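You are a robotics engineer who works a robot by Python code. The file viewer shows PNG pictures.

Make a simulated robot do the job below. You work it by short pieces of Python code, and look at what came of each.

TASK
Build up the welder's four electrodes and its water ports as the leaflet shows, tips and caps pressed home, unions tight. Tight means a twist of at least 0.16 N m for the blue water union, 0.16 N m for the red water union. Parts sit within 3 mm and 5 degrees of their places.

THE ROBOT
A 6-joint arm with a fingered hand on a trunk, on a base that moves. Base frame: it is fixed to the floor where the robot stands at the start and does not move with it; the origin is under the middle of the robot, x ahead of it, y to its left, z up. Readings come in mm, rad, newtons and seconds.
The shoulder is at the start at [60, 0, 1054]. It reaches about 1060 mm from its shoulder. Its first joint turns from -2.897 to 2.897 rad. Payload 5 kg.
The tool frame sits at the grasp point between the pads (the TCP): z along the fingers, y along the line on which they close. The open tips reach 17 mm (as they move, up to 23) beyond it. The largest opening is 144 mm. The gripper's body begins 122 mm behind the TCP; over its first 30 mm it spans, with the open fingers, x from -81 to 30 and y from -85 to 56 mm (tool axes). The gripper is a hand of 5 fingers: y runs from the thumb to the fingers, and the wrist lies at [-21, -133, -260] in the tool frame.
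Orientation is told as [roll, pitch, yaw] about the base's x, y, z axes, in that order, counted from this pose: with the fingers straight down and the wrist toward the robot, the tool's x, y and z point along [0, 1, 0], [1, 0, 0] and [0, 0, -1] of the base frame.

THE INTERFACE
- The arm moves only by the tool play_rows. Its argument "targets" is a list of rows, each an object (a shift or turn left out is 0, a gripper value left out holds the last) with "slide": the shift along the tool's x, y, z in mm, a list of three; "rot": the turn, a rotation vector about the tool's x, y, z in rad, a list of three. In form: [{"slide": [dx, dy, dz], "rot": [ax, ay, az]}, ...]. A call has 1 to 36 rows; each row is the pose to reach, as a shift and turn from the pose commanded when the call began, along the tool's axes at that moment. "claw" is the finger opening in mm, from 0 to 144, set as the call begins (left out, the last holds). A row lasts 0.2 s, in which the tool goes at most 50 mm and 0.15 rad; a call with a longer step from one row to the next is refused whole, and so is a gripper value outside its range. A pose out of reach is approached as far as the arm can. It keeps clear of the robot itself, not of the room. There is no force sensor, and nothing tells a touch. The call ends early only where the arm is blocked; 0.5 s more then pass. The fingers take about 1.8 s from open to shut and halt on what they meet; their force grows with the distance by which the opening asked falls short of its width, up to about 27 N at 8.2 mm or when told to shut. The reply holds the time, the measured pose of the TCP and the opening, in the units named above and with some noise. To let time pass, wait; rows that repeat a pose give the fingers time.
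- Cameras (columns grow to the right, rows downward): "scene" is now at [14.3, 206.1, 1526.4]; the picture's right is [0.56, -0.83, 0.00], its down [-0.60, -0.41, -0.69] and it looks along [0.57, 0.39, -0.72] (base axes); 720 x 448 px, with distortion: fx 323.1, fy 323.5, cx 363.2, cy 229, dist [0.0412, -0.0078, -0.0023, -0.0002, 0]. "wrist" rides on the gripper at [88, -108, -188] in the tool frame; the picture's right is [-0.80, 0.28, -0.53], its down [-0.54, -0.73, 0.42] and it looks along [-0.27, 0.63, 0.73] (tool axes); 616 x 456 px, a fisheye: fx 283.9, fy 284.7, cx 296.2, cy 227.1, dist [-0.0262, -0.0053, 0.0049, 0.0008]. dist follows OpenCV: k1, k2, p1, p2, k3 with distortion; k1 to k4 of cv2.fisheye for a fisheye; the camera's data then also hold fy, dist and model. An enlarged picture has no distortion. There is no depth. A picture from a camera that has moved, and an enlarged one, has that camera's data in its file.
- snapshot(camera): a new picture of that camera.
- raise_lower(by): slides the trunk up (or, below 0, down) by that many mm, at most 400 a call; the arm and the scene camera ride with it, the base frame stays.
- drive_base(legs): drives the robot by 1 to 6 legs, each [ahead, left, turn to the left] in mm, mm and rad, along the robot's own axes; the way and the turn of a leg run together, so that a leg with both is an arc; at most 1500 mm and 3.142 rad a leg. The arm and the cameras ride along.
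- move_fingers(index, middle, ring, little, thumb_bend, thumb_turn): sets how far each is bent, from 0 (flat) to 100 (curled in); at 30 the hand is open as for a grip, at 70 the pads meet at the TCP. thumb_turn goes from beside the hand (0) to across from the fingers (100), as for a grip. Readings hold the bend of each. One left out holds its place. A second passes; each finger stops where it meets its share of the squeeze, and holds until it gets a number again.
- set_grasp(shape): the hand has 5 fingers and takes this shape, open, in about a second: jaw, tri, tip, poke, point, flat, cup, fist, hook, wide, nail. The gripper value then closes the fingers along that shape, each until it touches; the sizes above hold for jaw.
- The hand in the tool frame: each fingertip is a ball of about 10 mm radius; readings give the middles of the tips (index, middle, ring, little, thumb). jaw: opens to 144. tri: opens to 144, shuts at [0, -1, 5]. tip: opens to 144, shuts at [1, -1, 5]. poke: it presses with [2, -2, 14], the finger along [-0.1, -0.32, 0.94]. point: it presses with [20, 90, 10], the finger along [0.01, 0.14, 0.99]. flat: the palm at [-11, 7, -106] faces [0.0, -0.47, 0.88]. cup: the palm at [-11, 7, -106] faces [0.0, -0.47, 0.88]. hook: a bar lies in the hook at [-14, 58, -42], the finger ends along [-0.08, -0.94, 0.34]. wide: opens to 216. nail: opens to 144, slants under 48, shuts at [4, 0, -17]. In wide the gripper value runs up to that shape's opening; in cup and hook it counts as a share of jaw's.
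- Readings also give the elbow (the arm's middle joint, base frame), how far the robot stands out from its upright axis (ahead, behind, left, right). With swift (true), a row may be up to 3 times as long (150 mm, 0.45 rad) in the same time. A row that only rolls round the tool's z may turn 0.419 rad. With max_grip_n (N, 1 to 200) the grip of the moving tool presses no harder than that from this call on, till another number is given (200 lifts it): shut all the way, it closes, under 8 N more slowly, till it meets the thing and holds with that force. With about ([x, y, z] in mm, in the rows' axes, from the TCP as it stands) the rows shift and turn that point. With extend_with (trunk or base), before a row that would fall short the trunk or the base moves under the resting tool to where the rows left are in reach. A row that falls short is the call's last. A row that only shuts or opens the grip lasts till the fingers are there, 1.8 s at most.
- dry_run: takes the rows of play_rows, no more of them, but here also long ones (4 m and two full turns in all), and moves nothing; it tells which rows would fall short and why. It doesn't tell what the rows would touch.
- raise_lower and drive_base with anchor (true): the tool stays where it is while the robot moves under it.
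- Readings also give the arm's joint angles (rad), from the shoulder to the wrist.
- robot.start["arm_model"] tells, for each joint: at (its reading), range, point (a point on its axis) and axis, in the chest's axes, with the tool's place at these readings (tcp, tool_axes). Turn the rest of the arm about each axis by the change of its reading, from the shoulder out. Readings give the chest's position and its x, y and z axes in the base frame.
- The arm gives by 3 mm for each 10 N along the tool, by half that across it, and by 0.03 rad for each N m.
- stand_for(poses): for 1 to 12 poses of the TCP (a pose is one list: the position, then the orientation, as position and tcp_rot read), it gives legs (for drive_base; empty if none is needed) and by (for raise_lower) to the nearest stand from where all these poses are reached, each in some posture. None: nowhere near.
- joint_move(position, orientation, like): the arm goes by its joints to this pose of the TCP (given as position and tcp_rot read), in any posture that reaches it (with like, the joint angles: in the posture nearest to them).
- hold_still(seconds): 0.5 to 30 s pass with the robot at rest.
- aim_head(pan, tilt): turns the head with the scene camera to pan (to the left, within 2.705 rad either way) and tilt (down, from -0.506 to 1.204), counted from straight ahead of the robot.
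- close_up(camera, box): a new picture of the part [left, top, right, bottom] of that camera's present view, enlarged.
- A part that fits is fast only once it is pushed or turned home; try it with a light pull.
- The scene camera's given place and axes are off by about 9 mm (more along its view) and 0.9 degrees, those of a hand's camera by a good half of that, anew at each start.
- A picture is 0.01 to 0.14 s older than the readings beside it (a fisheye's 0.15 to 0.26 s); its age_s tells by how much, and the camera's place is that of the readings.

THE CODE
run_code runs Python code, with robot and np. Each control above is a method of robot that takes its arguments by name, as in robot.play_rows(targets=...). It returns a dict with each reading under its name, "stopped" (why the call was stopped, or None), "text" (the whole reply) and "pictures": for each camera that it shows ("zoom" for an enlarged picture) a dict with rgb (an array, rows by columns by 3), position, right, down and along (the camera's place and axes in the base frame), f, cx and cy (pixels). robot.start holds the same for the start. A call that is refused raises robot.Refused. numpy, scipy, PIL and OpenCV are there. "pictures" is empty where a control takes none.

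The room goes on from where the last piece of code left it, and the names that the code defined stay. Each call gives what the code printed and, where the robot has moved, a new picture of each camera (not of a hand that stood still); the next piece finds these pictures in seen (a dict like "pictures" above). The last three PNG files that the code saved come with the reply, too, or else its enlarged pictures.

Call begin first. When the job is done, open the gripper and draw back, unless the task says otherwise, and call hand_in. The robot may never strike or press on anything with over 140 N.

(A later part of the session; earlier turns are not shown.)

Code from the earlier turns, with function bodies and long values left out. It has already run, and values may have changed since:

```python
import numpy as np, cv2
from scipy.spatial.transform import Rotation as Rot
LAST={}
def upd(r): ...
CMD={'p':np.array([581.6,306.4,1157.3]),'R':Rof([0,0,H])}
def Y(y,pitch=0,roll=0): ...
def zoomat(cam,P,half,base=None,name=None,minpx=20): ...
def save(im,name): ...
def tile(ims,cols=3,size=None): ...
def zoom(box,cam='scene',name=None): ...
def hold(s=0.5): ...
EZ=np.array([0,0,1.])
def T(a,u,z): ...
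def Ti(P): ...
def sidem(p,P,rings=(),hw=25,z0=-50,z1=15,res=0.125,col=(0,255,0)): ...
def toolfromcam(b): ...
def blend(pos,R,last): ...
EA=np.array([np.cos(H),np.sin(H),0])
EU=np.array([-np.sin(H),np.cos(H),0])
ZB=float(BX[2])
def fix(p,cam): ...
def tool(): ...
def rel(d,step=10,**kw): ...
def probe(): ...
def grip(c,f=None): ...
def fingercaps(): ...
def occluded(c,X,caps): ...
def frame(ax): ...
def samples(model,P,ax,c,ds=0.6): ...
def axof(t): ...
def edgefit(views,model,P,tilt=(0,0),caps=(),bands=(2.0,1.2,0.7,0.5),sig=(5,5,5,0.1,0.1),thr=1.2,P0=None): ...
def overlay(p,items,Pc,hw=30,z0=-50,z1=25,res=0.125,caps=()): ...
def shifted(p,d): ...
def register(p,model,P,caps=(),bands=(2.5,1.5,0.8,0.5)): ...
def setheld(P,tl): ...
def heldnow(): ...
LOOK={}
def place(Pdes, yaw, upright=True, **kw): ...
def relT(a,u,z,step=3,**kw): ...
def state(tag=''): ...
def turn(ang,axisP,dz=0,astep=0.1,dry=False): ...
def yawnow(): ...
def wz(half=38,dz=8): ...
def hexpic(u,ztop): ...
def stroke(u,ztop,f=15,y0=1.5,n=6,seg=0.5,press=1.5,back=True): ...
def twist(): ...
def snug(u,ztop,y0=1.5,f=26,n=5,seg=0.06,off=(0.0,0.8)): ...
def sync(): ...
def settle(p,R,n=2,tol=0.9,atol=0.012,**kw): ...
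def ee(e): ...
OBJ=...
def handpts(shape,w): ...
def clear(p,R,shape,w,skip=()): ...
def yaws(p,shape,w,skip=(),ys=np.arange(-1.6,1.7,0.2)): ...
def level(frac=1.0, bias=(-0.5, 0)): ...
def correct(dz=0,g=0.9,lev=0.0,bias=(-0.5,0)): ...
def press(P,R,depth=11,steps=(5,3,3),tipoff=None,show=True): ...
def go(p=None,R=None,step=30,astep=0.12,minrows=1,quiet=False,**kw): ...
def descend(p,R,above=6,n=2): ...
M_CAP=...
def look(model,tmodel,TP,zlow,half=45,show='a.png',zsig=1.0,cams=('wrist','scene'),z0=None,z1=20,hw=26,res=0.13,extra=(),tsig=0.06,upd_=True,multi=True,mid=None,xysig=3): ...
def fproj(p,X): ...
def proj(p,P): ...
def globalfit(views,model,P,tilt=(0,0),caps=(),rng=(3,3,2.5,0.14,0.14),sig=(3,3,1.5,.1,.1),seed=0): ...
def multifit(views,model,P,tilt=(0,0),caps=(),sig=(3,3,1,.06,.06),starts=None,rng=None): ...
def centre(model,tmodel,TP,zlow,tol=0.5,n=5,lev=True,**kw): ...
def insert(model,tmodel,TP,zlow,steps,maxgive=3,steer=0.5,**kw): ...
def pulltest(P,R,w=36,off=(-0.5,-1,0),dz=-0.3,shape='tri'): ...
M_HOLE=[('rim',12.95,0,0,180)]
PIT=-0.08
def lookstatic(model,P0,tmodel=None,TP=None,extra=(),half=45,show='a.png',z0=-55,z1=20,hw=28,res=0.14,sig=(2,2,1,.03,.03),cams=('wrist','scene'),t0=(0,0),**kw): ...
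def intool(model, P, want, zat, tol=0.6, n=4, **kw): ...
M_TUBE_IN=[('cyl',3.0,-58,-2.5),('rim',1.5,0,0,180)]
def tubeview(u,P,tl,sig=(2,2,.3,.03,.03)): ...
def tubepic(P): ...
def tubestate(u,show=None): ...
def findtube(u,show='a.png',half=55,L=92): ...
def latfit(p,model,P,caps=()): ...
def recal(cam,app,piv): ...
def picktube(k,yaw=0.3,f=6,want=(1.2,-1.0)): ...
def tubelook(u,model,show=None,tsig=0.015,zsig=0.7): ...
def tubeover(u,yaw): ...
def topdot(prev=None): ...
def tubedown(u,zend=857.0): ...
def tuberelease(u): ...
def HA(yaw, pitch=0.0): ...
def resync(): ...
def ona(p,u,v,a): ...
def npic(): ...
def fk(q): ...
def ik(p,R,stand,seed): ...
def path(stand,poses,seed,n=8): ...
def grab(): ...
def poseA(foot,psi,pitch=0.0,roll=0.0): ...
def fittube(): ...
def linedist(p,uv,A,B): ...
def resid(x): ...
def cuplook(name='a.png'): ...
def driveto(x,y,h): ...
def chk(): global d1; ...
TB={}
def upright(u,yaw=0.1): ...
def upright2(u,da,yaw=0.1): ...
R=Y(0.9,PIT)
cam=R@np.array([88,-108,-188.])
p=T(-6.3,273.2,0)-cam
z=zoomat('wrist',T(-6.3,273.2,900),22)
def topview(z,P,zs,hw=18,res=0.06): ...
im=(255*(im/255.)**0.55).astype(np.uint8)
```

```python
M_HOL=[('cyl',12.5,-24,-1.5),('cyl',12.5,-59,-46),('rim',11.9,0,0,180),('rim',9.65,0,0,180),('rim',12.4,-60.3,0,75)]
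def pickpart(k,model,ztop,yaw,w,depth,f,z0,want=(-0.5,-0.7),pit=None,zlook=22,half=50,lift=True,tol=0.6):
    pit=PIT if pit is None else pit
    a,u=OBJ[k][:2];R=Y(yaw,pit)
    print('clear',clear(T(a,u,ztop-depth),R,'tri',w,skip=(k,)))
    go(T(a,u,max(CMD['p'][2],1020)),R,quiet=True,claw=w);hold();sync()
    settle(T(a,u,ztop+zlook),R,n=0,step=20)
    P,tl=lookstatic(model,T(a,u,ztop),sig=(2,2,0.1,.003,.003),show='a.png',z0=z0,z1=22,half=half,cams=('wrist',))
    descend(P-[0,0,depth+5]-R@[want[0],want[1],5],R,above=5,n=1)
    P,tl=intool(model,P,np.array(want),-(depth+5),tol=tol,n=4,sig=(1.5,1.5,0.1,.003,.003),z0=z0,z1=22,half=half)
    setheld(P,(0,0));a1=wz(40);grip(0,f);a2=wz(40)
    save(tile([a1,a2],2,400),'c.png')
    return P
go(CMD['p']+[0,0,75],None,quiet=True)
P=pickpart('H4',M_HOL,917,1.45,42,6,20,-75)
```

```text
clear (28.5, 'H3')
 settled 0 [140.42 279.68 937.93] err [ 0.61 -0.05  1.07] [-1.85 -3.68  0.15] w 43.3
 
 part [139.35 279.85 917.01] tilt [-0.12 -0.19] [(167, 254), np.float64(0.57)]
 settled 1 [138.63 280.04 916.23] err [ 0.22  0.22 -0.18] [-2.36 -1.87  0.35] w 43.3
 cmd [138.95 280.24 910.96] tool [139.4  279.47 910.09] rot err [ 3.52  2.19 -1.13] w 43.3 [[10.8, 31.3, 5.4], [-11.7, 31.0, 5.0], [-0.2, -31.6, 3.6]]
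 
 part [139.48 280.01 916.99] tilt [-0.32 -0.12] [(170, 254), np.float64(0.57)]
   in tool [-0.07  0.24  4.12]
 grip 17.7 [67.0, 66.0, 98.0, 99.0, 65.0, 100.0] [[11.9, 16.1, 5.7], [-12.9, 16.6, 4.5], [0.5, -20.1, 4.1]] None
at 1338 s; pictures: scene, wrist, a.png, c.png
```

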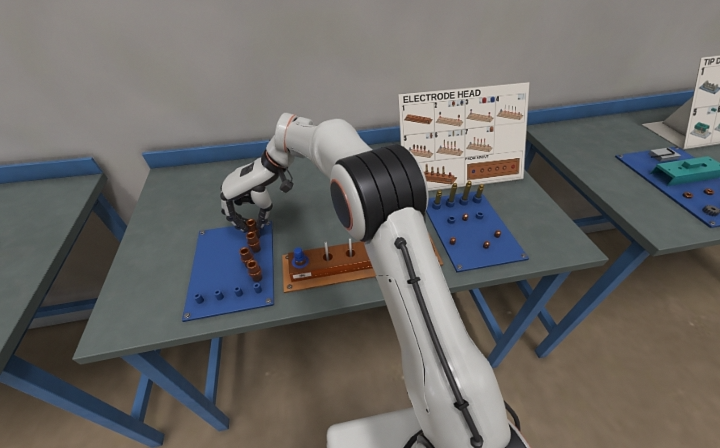

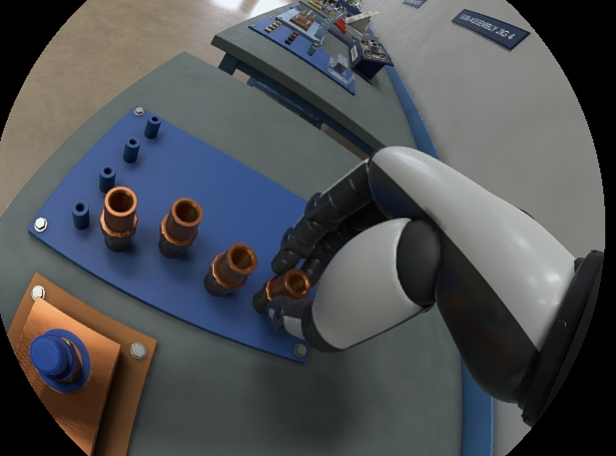

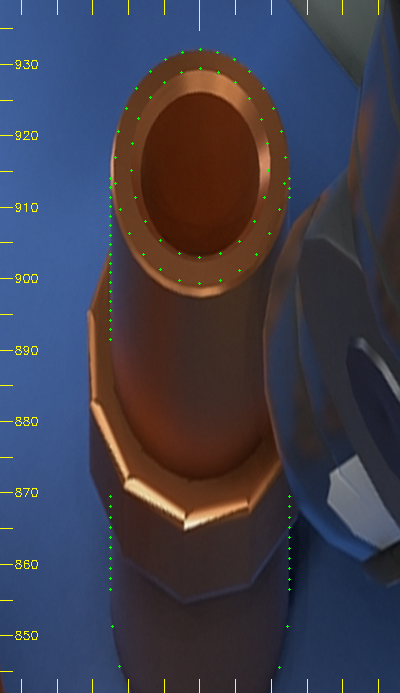

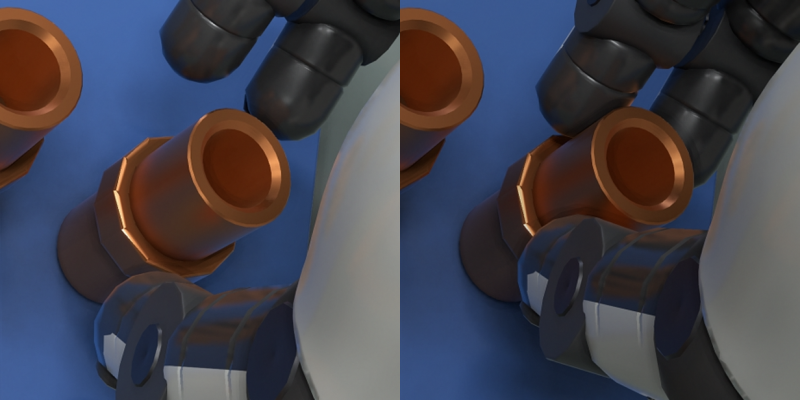

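```python
M_HOL=[('cyl',12.5,-24,-1.5),('cyl',12.5,-59,-46),('rim',12.3,-0.2,0,180),('rim',9.95,0,0,180),('rim',12.4,-60.3,0,75)]
LH=61
rel([0,0,10],step=4,quiet=True);rel([0,0,1045-CMD['p'][2]],step=20,quiet=True);hold();state();del OBJ['H4']
u=-90;yaw=1.3
p,R=place(T(0.3,u,948+LH+30),yaw);go(p,R,step=25,quiet=True);hold();sync()
p,R=place(T(0.3,u,948+LH+14),yaw);settle(p,R,n=0,step=10)
e=look(M_HOL,M_HOLE,T(0,u,ZB),-LH,half=85,tsig=0.06,zsig=1.5,show='a.png',res=0.18,hw=30,z1=25)
```

```text
cmd [ 138.95  280.24 1045.  ] tool [ 136.95  281.34 1045.81] rot err [ 2.47  3.1  -1.67] w 15.6 [[13.0, 15.2, 4.8], [-12.9, 16.6, 4.5], [0.4, -19.3, 4.0]]
 settled 0 [   1.05  -89.59 1014.16] err [-0.7  -1.1   1.93] [0.81 0.84 0.13] w 15.9
 wrist reg [0.21 0.35] [(60, 66)] scene reg [-0.09  0.44] [(53, 66)]
 part [   2.18  -89.64 1021.27] tilt [-1.15 -1.15] [(103, 258), (93, 258), np.float64(0.45)]  low end - target [ 3.4   1.58 70.3 ] moved in hand [ 0.97 -0.58  0.2 ]
at 1348 s; pictures: scene, wrist, a.png
```

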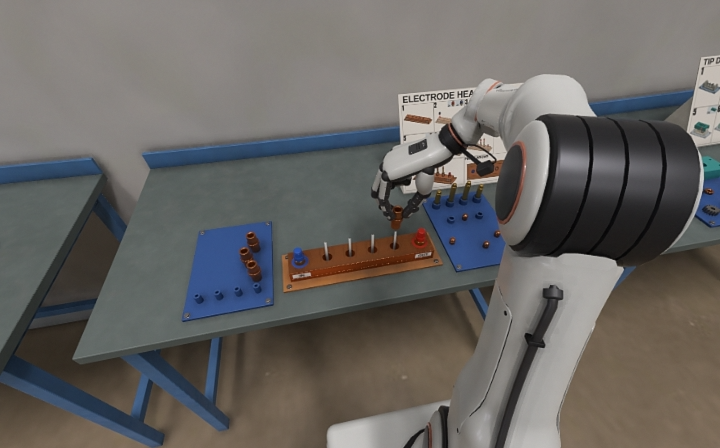

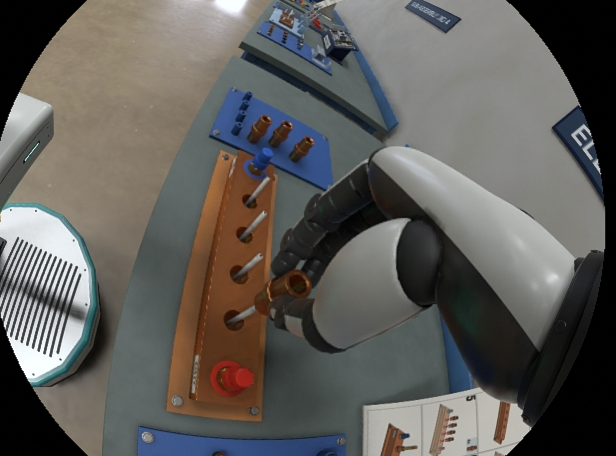

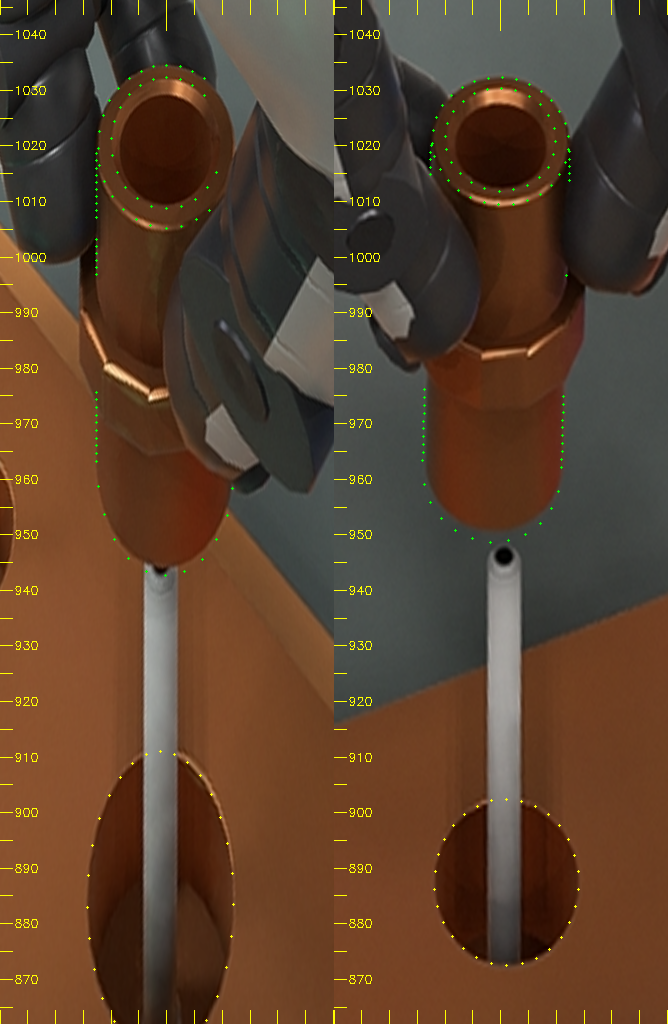

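```python
P0,t0=LOOK['P'],LOOK['tl'];caps=fingercaps()
vs=[]
for cam in ('wrist','scene'):
    zb=zoomat(cam,(P0+T(0,u,ZB))/2,85);zr,d,info=register(zb,M_HOLE,T(0,u,ZB),caps)
    z=zoomat(cam,P0-[0,0,30],45);vs.append(shifted(z,zr['position']-zb['position']))
best=[]
for zb_ in (-57.5,-58.5,-59.5):
  for r1,z1 in ((11.9,0),(12.45,-0.7)):
    m=[('cyl',12.5,-24,-1.5),('cyl',12.5,-57,-44),('rim',r1,z1,0,80),('rim',12.0,0,110,180),('rim',9.7,0,110,180),('rim',8.3,-1.5,110,180),('rim',12.45,zb_,0,75)]
    r=globalfit(vs,m,P0,t0,caps,rng=(2,2,2,.05,.05),sig=(3,3,3,.1,.1));print(zb_,r1,Ti(r[0]),np.degrees(r[1]),round(r[2],1),r[3]);best.append((r[2],m,r))
sc,m,r=max(best,key=lambda b:b[0])
save(tile([overlay(z,[(m,r[0],r[1],(0,255,0))],r[0],hw=20,z0=-80,z1=18,res=0.1,caps=caps) for z in vs]),'a.png')
```

```text
-57.5 11.9 [   1.97  -89.8  1021.58] [-0.69 -0.88] 138.4 247
-57.5 12.45 [   2.11  -89.8  1021.59] [-0.44 -0.92] 142.4 247
-58.5 11.9 [   1.81  -89.83 1021.75] [-1.2  -0.98] 141.4 248
-58.5 12.45 [   1.98  -89.85 1021.73] [-0.96 -1.02] 143.4 248
-59.5 11.9 [   1.67  -89.85 1021.88] [-1.78 -0.9 ] 132.3 248
-59.5 12.45 [   1.82  -89.86 1021.89] [-1.42 -1.02] 132.0 248
at 1348 s; pictures: a.png
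```

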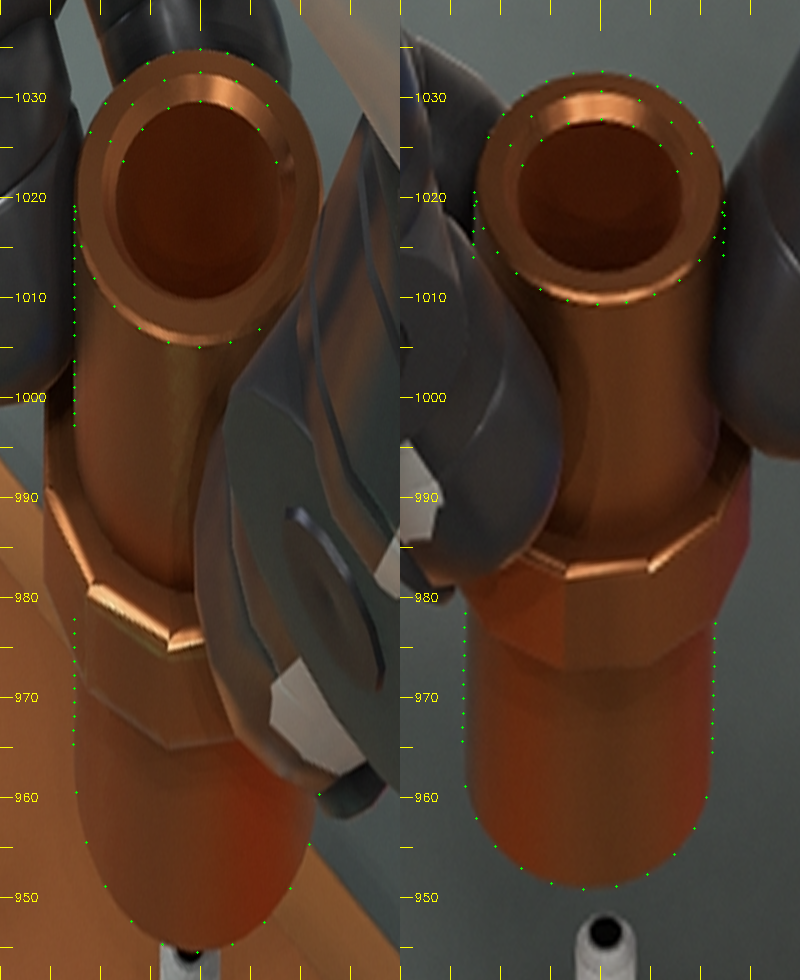

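```python
M_HOL=[('cyl',12.3,-24,-1.5),('cyl',12.3,-57,-44),('rim',12.3,-0.7,0,80),('rim',11.95,0,110,180),('rim',9.7,0,110,180),('rim',8.3,-1.5,110,180),('rim',12.25,-58.2,0,75)];LH=60
import io,contextlib
def plook(model,u,L,off=(0.3,0),half=85,tsig=0.02,zsig=0.8,xysig=1.5,show='a.png',tm=None,tz=ZB,**kw):
    with contextlib.redirect_stdout(io.StringIO()) as f_:
        P0,t0=heldnow()
        look(model,tm or M_HOLE,T(0,u,tz),-L,half=half,res=0.17,hw=26,tsig=tsig,zsig=zsig,show=show,xysig=xysig,**kw)
    LOOK['e']=LOOK['e']-off[0]*EA-off[1]*EU;tp_,_=tool();txt=f_.getvalue()
    info=txt.split('[(')[-1].split(']')[0]
    LOOK['give']=tp_[2]-CMD['p'][2];LOOK['score']=float(info.split('float64(')[-1].strip(')'))
    print(' low end',ee(LOOK['e'])[:2],'z',round(LOOK['B'][2],1),'tilt',np.degrees(LOOK['tl']),'shift',ee(LOOK['P']-P0),'w',LAST['width'],'give',round(LOOK['give'],1),LOOK['score'],'|',' '.join(txt.split('\n')[0].split()))
    return ee(LOOK['e'])[:2]
def align(model,u,L,zwant,off,tol=0.45,ttol=0.6,n=6,**kw):
    for i in range(n):
        d=plook(model,u,L,off,**kw);tilt=np.degrees(np.linalg.norm(LOOK['tl']));dz=zwant-LOOK['B'][2]
        if np.hypot(*d)<tol and tilt<ttol and abs(dz)<1.5: return True
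        if i<n-1: correct(dz*0.9 if abs(dz)>1 else 0,g=0.8,lev=0.8 if tilt>ttol*0.7 else 0,bias=(0,0))
    return False
setheld(r[0],r[1])
off=Ti(TB[u][0])[:2]-[0,u];print(off)
print(align(M_HOL,u,LH,952.5,off))
```

```text
[0.48 0.23]
 low end [2.27 1.2 ] z 961.6 tilt [-0.77 -1.01] shift [-0.04  0.23 -0.15] w 15.9 give 0.0 0.57 | wrist reg [0.21 0.34] [(61, 66)] scene reg [0.02 0.41] [(55, 66)]
 low end [0.86 1.06] z 953.0 tilt [-0.08 -0.41] shift [ 0.82  0.22 -0.72] w 15.9 give 0.3 0.56 | wrist reg [-0.26 0.41] [(61, 66)] scene reg [0.05 0.4 ] [(57, 66)]
 low end [0.77 0.3 ] z 953.3 tilt [-0.05 -0.35] shift [-1.18  0.09 -0.01] w 15.9 give 0.6 0.57 | wrist reg [0.95 0.29] [(63, 66)] scene reg [0.21 0.32] [(55, 66)]
 low end [-0.3  0. ] z 952.3 tilt [-0.1  -0.46] shift [ 1.3  -0.42  0.27] w 15.9 give -0.6 0.57 | wrist reg [-0.5 0.56] [(63, 66)] scene reg [0.04 0.38] [(59, 66)]
True
at 1352 s; pictures: scene, wrist, a.png
```

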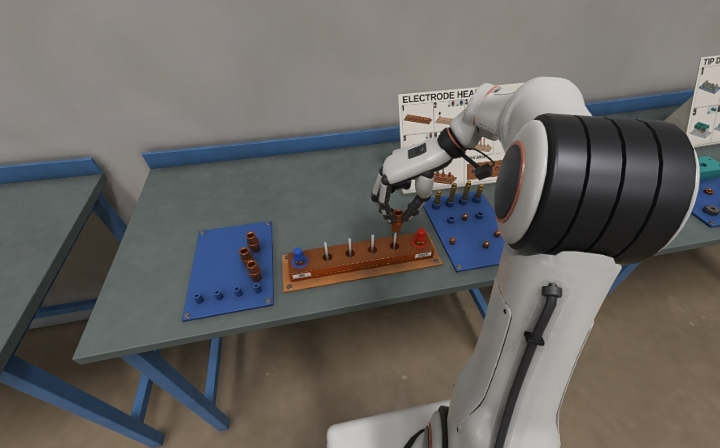

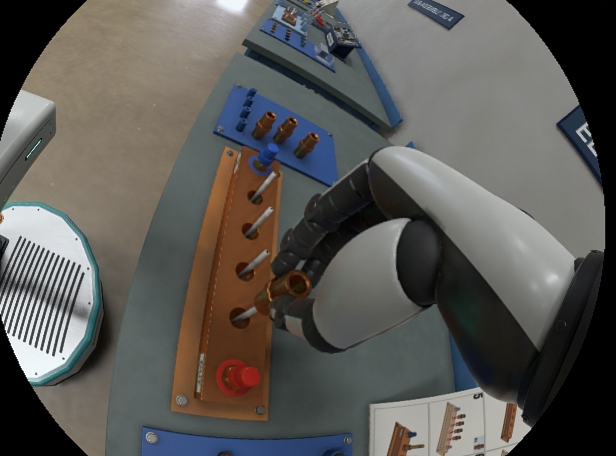

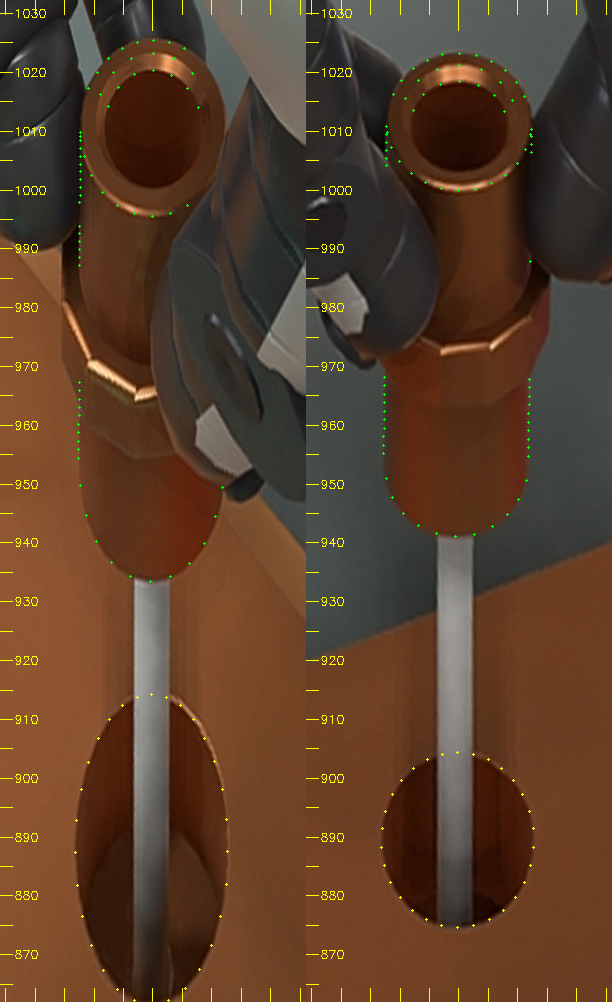

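```python
def lower(model,u,L,off,steps,maxlag=2.5,steer=0.55,**kw):
    z0=LOOK['B'][2];tot=0
    for dz in steps:
        e=np.clip(ee(LOOK['e'])[:2],-1.5,1.5)*steer
        relT(-e[0],-e[1],dz,step=1.5 if abs(dz)<5 else 3);hold();tot+=dz
        plook(model,u,L,off,**kw);lag=LOOK['B'][2]-z0-tot
        if lag>1.2: print('    lag',round(lag,1))
        if lag>maxlag or LOOK['score']<0.35: return False
    return True
print(lower(M_HOL,u,LH,off,(-3,-2.5,-2.5,-3,-4)))
```

```text
low end [-1.19  0.35] z 948.9 tilt [-0.11 -0.47] shift [-0.36  1.56  0.24] w 15.9 give -1.3 0.56 | wrist reg [-0.2 -1.1] [(61, 66)] scene reg [-0.04 0.37] [(59, 66)]
 low end [-0.76  0.73] z 946.0 tilt [-0.11 -0.5 ] shift [-0.52 -1.47  0.05] w 15.9 give -1.7 0.56 | wrist reg [0.28 0.33] [(61, 66)] scene reg [0.25 0.28] [(56, 66)]
 low end [-0.83  0.17] z 943.7 tilt [-0.08 -0.25] shift [ 1.12  0.36 -1.16] w 15.9 give -0.4 0.53 | wrist reg [-0.36 0.56] [(60, 66)] scene reg [0.1 0.35] [(58, 66)]
 low end [-0.03 -1.66] z 941.5 tilt [-0.21 -0.39] shift [-0.99  0.53  1.19] w 15.9 give -0.8 0.55 | wrist reg [ 0.12 -0.52] [(62, 66)] scene reg [0.21 0.24] [(56, 66)]
 low end [ 0.81 -0.21] z 936.8 tilt [-0.14 -0.39] shift [ 0.64 -1.16 -0.41] w 15.9 give -1.1 0.54 | wrist reg [-0.27 0.89] [(62, 66)] scene reg [0.1 0.3] [(55, 66)]
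True
at 1358 s; pictures: scene, wrist, a.png
```

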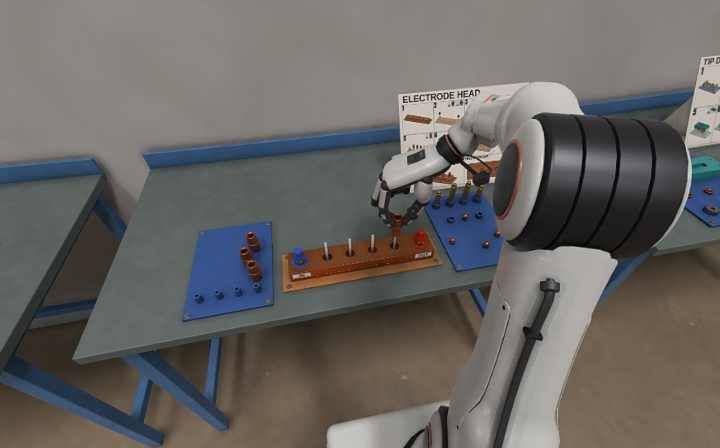

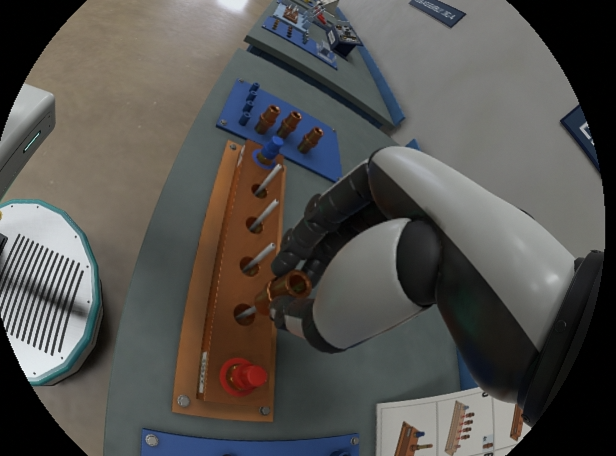

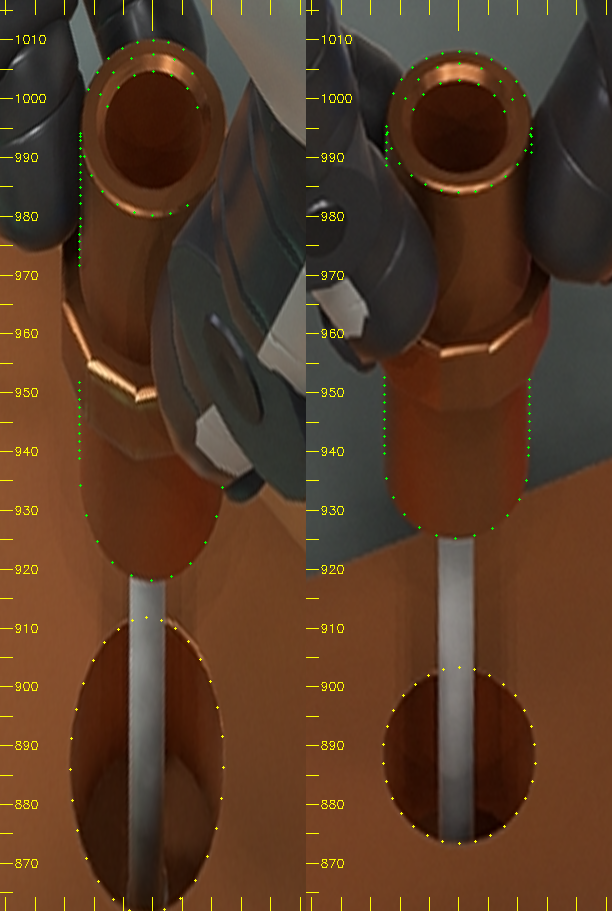

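```python
def spin(ang,dz=0):
    P,_=heldnow();Q=Rot.from_rotvec(EZ*ang).as_matrix();tp_,_=tool()
    go(CMD['p']+(P+Q@(tp_-P))-tp_+EZ*dz,Q@CMD['R'],step=4,astep=0.04,quiet=True);hold()
spin(0.95-1.3)
plook(M_HOL,u,LH,(0.2,0))
print(lower(M_HOL,u,LH,(0.2,0),(-14,-14,-10),half=70,steer=0.8))
print(align(M_HOL,u,LH,893,(0.1,0),half=60))
```

```text
low end [0.96 0.59] z 937.8 tilt [-0.1  -0.16] shift [-0.51 -0.53  0.71] w 15.9 give -0.8 0.56 | wrist reg [0.04 1.23] [(61, 66)] scene reg [0.01 0.35] [(59, 66)]
 low end [-1.08 -0.02] z 923.4 tilt [-0.01 -0.42] shift [-0.18  1.11 -0.16] w 15.1 give -1.0 0.51 | wrist reg [0.26 0.08] [(48, 66)] scene reg [-0.08 0.34] [(58, 66)]
 low end [-0.02 -1.43] z 909.0 tilt [-0.68 -0.54] shift [-0.1  -0.59  0.06] w 15.0 give -1.5 0.52 | wrist reg [-0.33 0.11] [(41, 66)] scene reg [0.05 0.26] [(48, 66)]
 low end [0.26 0.6 ] z 899.4 tilt [-0.67 -0.36] shift [ 0.64 -0.58  0.1 ] w 15.1 give -1.2 0.54 | wrist reg [-1.05 0.79] [(33, 66)] scene reg [0.27 0.35] [(37, 66)]
True
 low end [0.36 0.63] z 899.4 tilt [-0.62 -0.42] shift [ 0.05 -0.03 -0.  ] w 15.1 give -1.2 0.55 | wrist reg [-1.1 0.86] [(36, 66)] scene reg [0.05 0.34] [(36, 66)]
 low end [1.56 0.34] z 892.2 tilt [-0.53  0.05] shift [-0.25  0.7  -0.11] w 15.1 give -2.5 0.55 | wrist reg [-0.8 0.16] [(32, 66)] scene reg [0.09 0.15] [(32, 66)]
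 low end [ 0.47 -0.05] z 892.3 tilt [ 0.11 -0.01] shift [ 0.05 -0.11 -1.09] w 15.1 give -1.3 0.53 | wrist reg [-0.19 0.53] [(33, 66)] scene reg [0.18 0.32] [(31, 66)]
 low end [-0.59 -0.05] z 893.4 tilt [ 0.25 -0.2 ] shift [-1.08  0.53  0.35] w 15.6 give -0.6 0.55 | wrist reg [0.55 0.4 ] [(31, 66)] scene reg [-0.04 0.28] [(28, 66)]
 low end [-0.62  0.22] z 892.9 tilt [ 0.24 -0.22] shift [ 0.01 -0.03 -0.02] w 15.6 give -1.1 0.56 | wrist reg [0.53 0.48] [(31, 66)] scene reg [-0.09 0.29] [(31, 66)]
 low end [0.45 0.39] z 893.2 tilt [ 0.32 -0.27] shift [ 0.76 -0.57  0.57] w 15.6 give -1.4 0.56 | wrist reg [-0.31 0.76] [(32, 66)] scene reg [-0.18 0.38] [(32, 66)]
False
at 1371 s; pictures: scene, wrist, a.png
```

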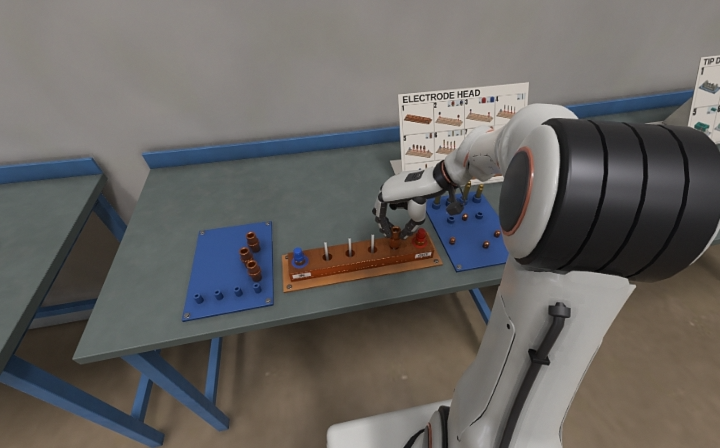

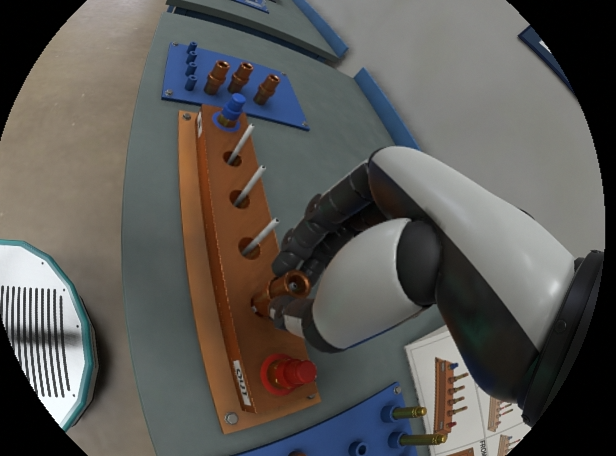

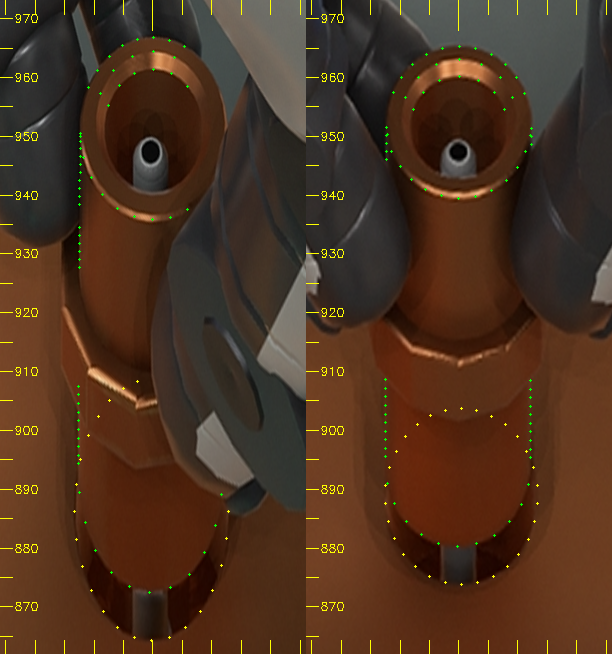

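```python
M_HOLT=[m for m in M_HOL if not (m[2]<-40)]
HX=[('cyl',12.3,-60,-24),('cyl',15.5,-36,-25)]
ok=lower(M_HOL,u,LH,(0.1,0),(-2.5,-2.5,-3),half=60)
print(ok)
if ok: print(lower(M_HOLT,u,LH,(0.1,0),(-5,-5,-5,-3),half=60,extra=HX,tsig=0.004,steer=0.4))
```

```text
low end [ 0.14 -0.07] z 890.5 tilt [ 0.07 -0.45] shift [-0.18  0.42  1.01] w 15.6 give -2.5 0.54 | wrist reg [-0.89 0.01] [(28, 66)] scene reg [0.09 0.29] [(27, 66)]
 low end [-1.1   0.19] z 888.3 tilt [ 1.23 -0.7 ] shift [ 0.28  0.68 -0.96] w 15.6 give -1.3 0.52 | wrist reg [-0.32 -0.49] [(30, 66)] scene reg [0. 0.32] [(29, 66)]
 low end [ 0.21 -0.01] z 886.2 tilt [0.36 0.19] shift [-1.12 -0.64  0.86] w 15.0 give -1.3 0.52 | wrist reg [-0.08 0.39] [(28, 66)] scene reg [-0.06 0.39] [(28, 66)]
True
 low end [-0.12 -0.39] z 881.2 tilt [0.23 0.06] shift [ 0.88  0.17 -0.72] w 15.0 give -0.5 0.56 | wrist reg [-0.53 0.46] [(23, 66)] scene reg [-0.15 0.28] [(25, 66)]
 low end [0.14 0.21] z 875.5 tilt [0.12 0.2 ] shift [-0.83 -0.66  0.54] w 15.0 give -1.8 0.48 | wrist reg [-0.1 0.96] [(18, 66)] scene reg [-0.17 0.47] [(20, 66)]
 low end [0.18 0.84] z 870.8 tilt [0.01 0.17] shift [ 0.77  1.75 -0.96] w 15.2 give -0.5 0.38 | wrist reg [0. 0.] [(0, 66)] scene reg [-0.15 0.25] [(10, 66)]
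 low end [0.75 0.54] z 867.8 tilt [-0.06  0.26] shift [ 0.    0.09 -0.72] w 15.2 give 0.2 0.39 | wrist reg [-0. -0.] [(0, 66)] scene reg [ 0.17 -0.09] [(2, 66)]
True
at 1381 s; pictures: scene, wrist, a.png
```

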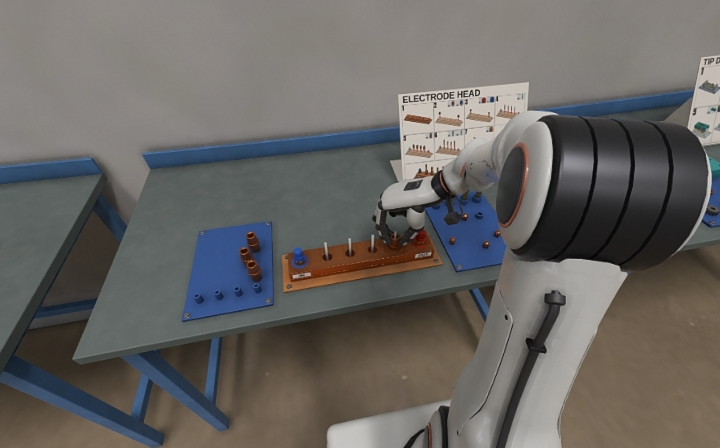

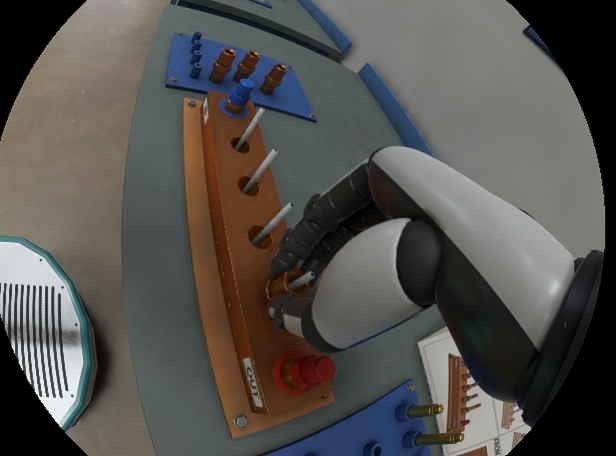

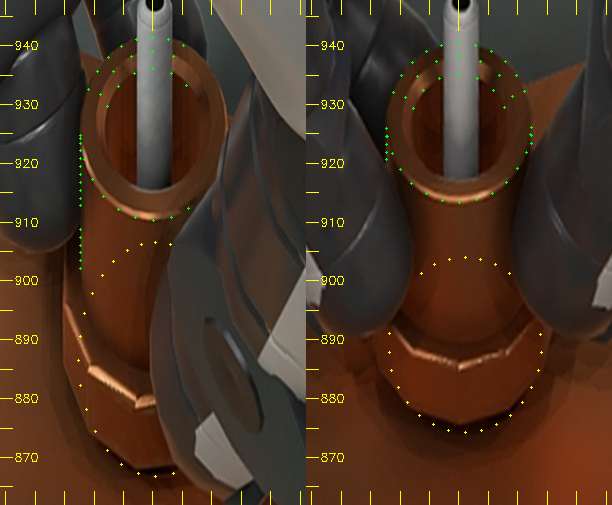

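```python
def nolook(model,u,L):
    with contextlib.redirect_stdout(io.StringIO()):
        P0,t0=heldnow();look(model,None,T(0,u,ZB),-L,half=60,res=0.17,tsig=0.003,zsig=1,xysig=1.0,show='a.png')
    tp_,_=tool();print(' top',Ti(LOOK['P']),'give',round(tp_[2]-CMD['p'][2],1),'w',LAST['width'])
for dz in (-2.5,-2,-2):
    relT(0,0,dz,step=1.5);hold();nolook(M_HOLT,u,LH)
relT(0,0,3.5,step=2);grip(33,20);a1=wz(45)
relT(0,0,45,step=6);rel([0,0,60],step=20,quiet=True);hold();sync()
M_HOLS=[('cyl',12.3,-24,-1.5),('rim',12.3,-0.7,0,80),('rim',11.95,0,100,160),('rim',9.7,0,100,155),('rim',8.3,-1.5,100,150)]
def seen_part(model,u,ztop,ref,show='b.png',z0=-55,z1=30,sig=(1.5,1.5,2,.01,.01),refmodel=None,refz=ZB):
    caps=fingercaps();vs=[]
    for cam in ('wrist','scene'):
        z=zoomat(cam,T(0,(u+ref)/2,ztop-10),70);z,d,info=register(z,refmodel or M_HOLE,T(0,ref,refz),caps);vs.append(z)
    P,tl,info=multifit(vs,model,T(0.2,u,ztop),(0,0),caps=caps,sig=sig);print(' seen',Ti(P),np.degrees(tl),info)
    if show: save(tile([overlay(z,[(model,P,tl,(0,255,0))],P,hw=24,z0=z0,z1=z1,res=0.14,caps=caps) for z in vs]),show)
    return P,tl
HP={};HP[u]=seen_part(M_HOLS,u,926,-30)
```

```text
top [  0.97 -89.92 925.26] give -0.3 w 15.2
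 top [  1.73 -90.62 924.41] give 1.4 w 15.0
 top [ -0.43 -89.73 926.49] give 3.1 w 15.0
 grip 32.0 [61.0, 61.0, 95.0, 96.0, 62.0, 100.0] [[13.5, 27.3, 5.8], [-13.0, 27.0, 5.1], [-0.1, -28.2, 5.3]] None
 seen [  0.4  -90.43 925.81] [-0.07  0.49] [(107, 148), (111, 148), np.float64(0.44)]
at 1391 s; pictures: scene, wrist, a.png, b.png
```

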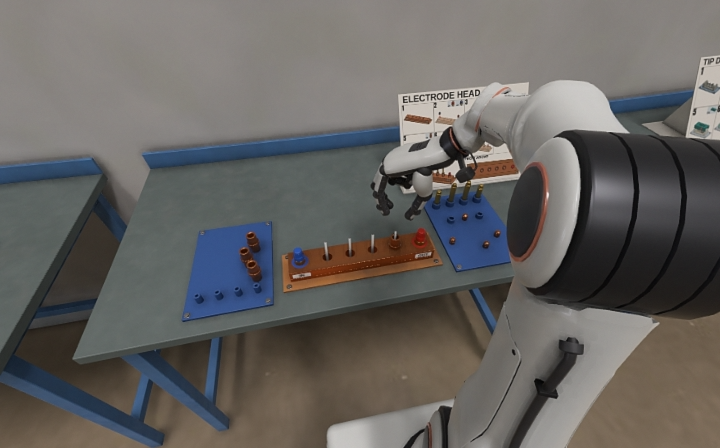

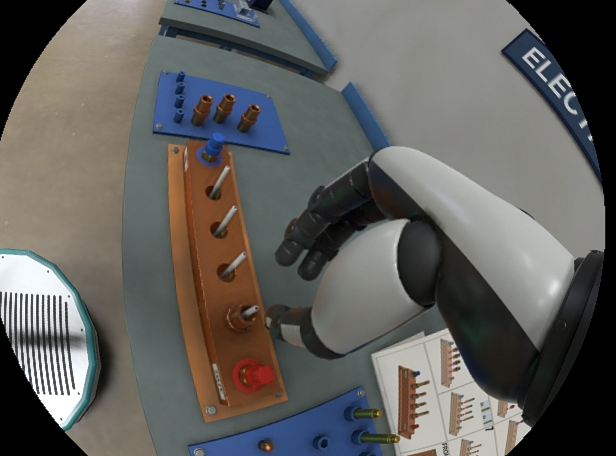

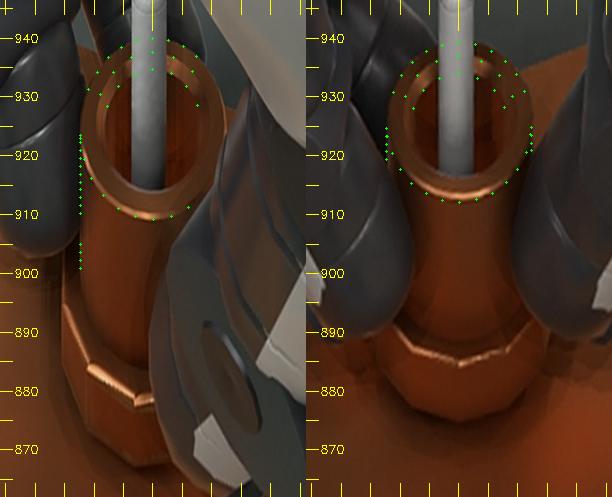

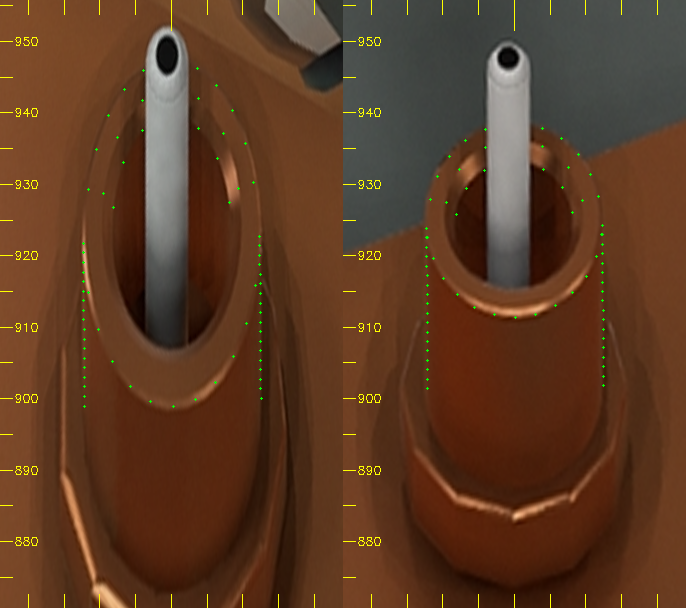

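```python
OBJ['hol4']=[0,-90,12.5,926];OBJ['fl4']=[0,-90,15.5,901]
def holder_over(k,u,ypick=1.45,yaw=1.4):
    rel([0,0,max(0,1025-CMD['p'][2])],step=20,quiet=True)
    pickpart(k,M_HOL,916,ypick,42,6,20,-75)
    if not 12<LAST['width']<21: raise RuntimeError('grip')
    rel([0,0,10],step=4,quiet=True);rel([0,0,1045-CMD['p'][2]],step=20,quiet=True);hold();state();del OBJ[k]
    p,R=place(T(0.3,u,948+LH+30),yaw);go(p,R,step=25,quiet=True);hold();sync()
    p,R=place(T(0.3,u,948+LH+14),yaw);settle(p,R,n=0,step=10)
    off=Ti(findtube(u,show=None)[0])[:2]-[0,u]
    if np.abs(off).max()>1.2: print('tube off',off);return False,off
    plook(M_HOL,u,LH,off,tsig=0.06,zsig=1.5,xysig=3)
    return align(M_HOL,u,LH,952.5,off),off
u=-30;ok,off=holder_over('H3',u);print(ok,off)
```

```text
clear (18.6, 'H2')
 settled 0 [ 92.05 277.32 939.51] err [-1.3   0.11 -1.51] [-0.28  0.75 -1.58] w 39.5
 
 part [ 91.25 279.72 916.08] tilt [-0.02  0.19] [(133, 228), np.float64(0.56)]
 settled 1 [ 92.07 279.88 914.87] err [-1.3  -0.08  0.25] [-0.9  -0.14 -1.52] w 39.5
 cmd [ 90.53 280.11 910.25] tool [ 90.08 279.97 910.28] rot err [1.8  0.51 2.74] w 39.5 [[12.4, 30.3, 5.7], [-13.0, 30.5, 6.4], [-0.2, -33.3, 4.6]]
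 
 part [ 90.97 278.97 916.16] tilt [0.21 0.1 ] [(136, 228), np.float64(0.59)]
   in tool [-0.97 -1.33  5.02]
 grip 14.9 [69.0, 68.0, 100.0, 100.0, 64.0, 100.0] [[12.9, 12.2, 5.6], [-13.3, 13.4, 5.2], [0.2, -22.1, 3.4]] None
 cmd [  90.53  280.11 1045.  ] tool [  90.01  278.21 1043.83] rot err [ 0.63 -0.25  2.29] w 13.8 [[12.9, 12.5, 5.2], [-13.2, 15.4, 6.0], [-0.5, -20.8, 4.9]]
 settled 0 [  -0.78  -29.14 1017.35] err [ 0.19  0.24 -1.24] [-4.92 -3.77 -1.65] w 15.0
 tube top [  0.34 -29.86 946.9 ] tilt [-0.   -0.13] [(186, 190), (188, 190)] foot [  0.34 -29.65 854.9 ]
 low end [-0.31 -0.73] z 964.3 tilt [1.31 0.16] shift [ 1.32 -0.2   1.08] w 15.0 give 0.0 0.56 | wrist reg [-0.11 1.04] [(61, 66)] scene reg [-0.15 0.25] [(49, 66)]
 low end [-0.29 -0.72] z 964.3 tilt [1.2 0.2] shift [-0.09  0.05 -0.07] w 15.0 give 0.0 0.57 | wrist reg [-0.09 1.03] [(63, 66)] scene reg [0.06 0.2 ] [(50, 66)]
 low end [ 1.26 -0.67] z 952.5 tilt [ 0.1  -0.15] shift [-0.47  0.04  0.38] w 14.6 give -1.6 0.57 | wrist reg [0.03 0.67] [(64, 66)] scene reg [0.1 0.1] [(50, 66)]
 low end [ 0.25 -0.28] z 952.4 tilt [-0.56 -0.8 ] shift [-0.13 -0.25 -0.57] w 15.1 give -1.1 0.56 | wrist reg [-0.24 0.82] [(63, 66)] scene reg [0.19 0.26] [(54, 66)]
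 low end [0.28 0.02] z 952.8 tilt [-0.3  -0.11] shift [0.38 0.87 1.12] w 15.1 give -1.8 0.57 | wrist reg [-1.11 -0.73] [(57, 66)] scene reg [0.18 0.25] [(54, 66)]
True [0.34 0.14]
at 1416 s; pictures: scene, wrist, c.png, a.png
```

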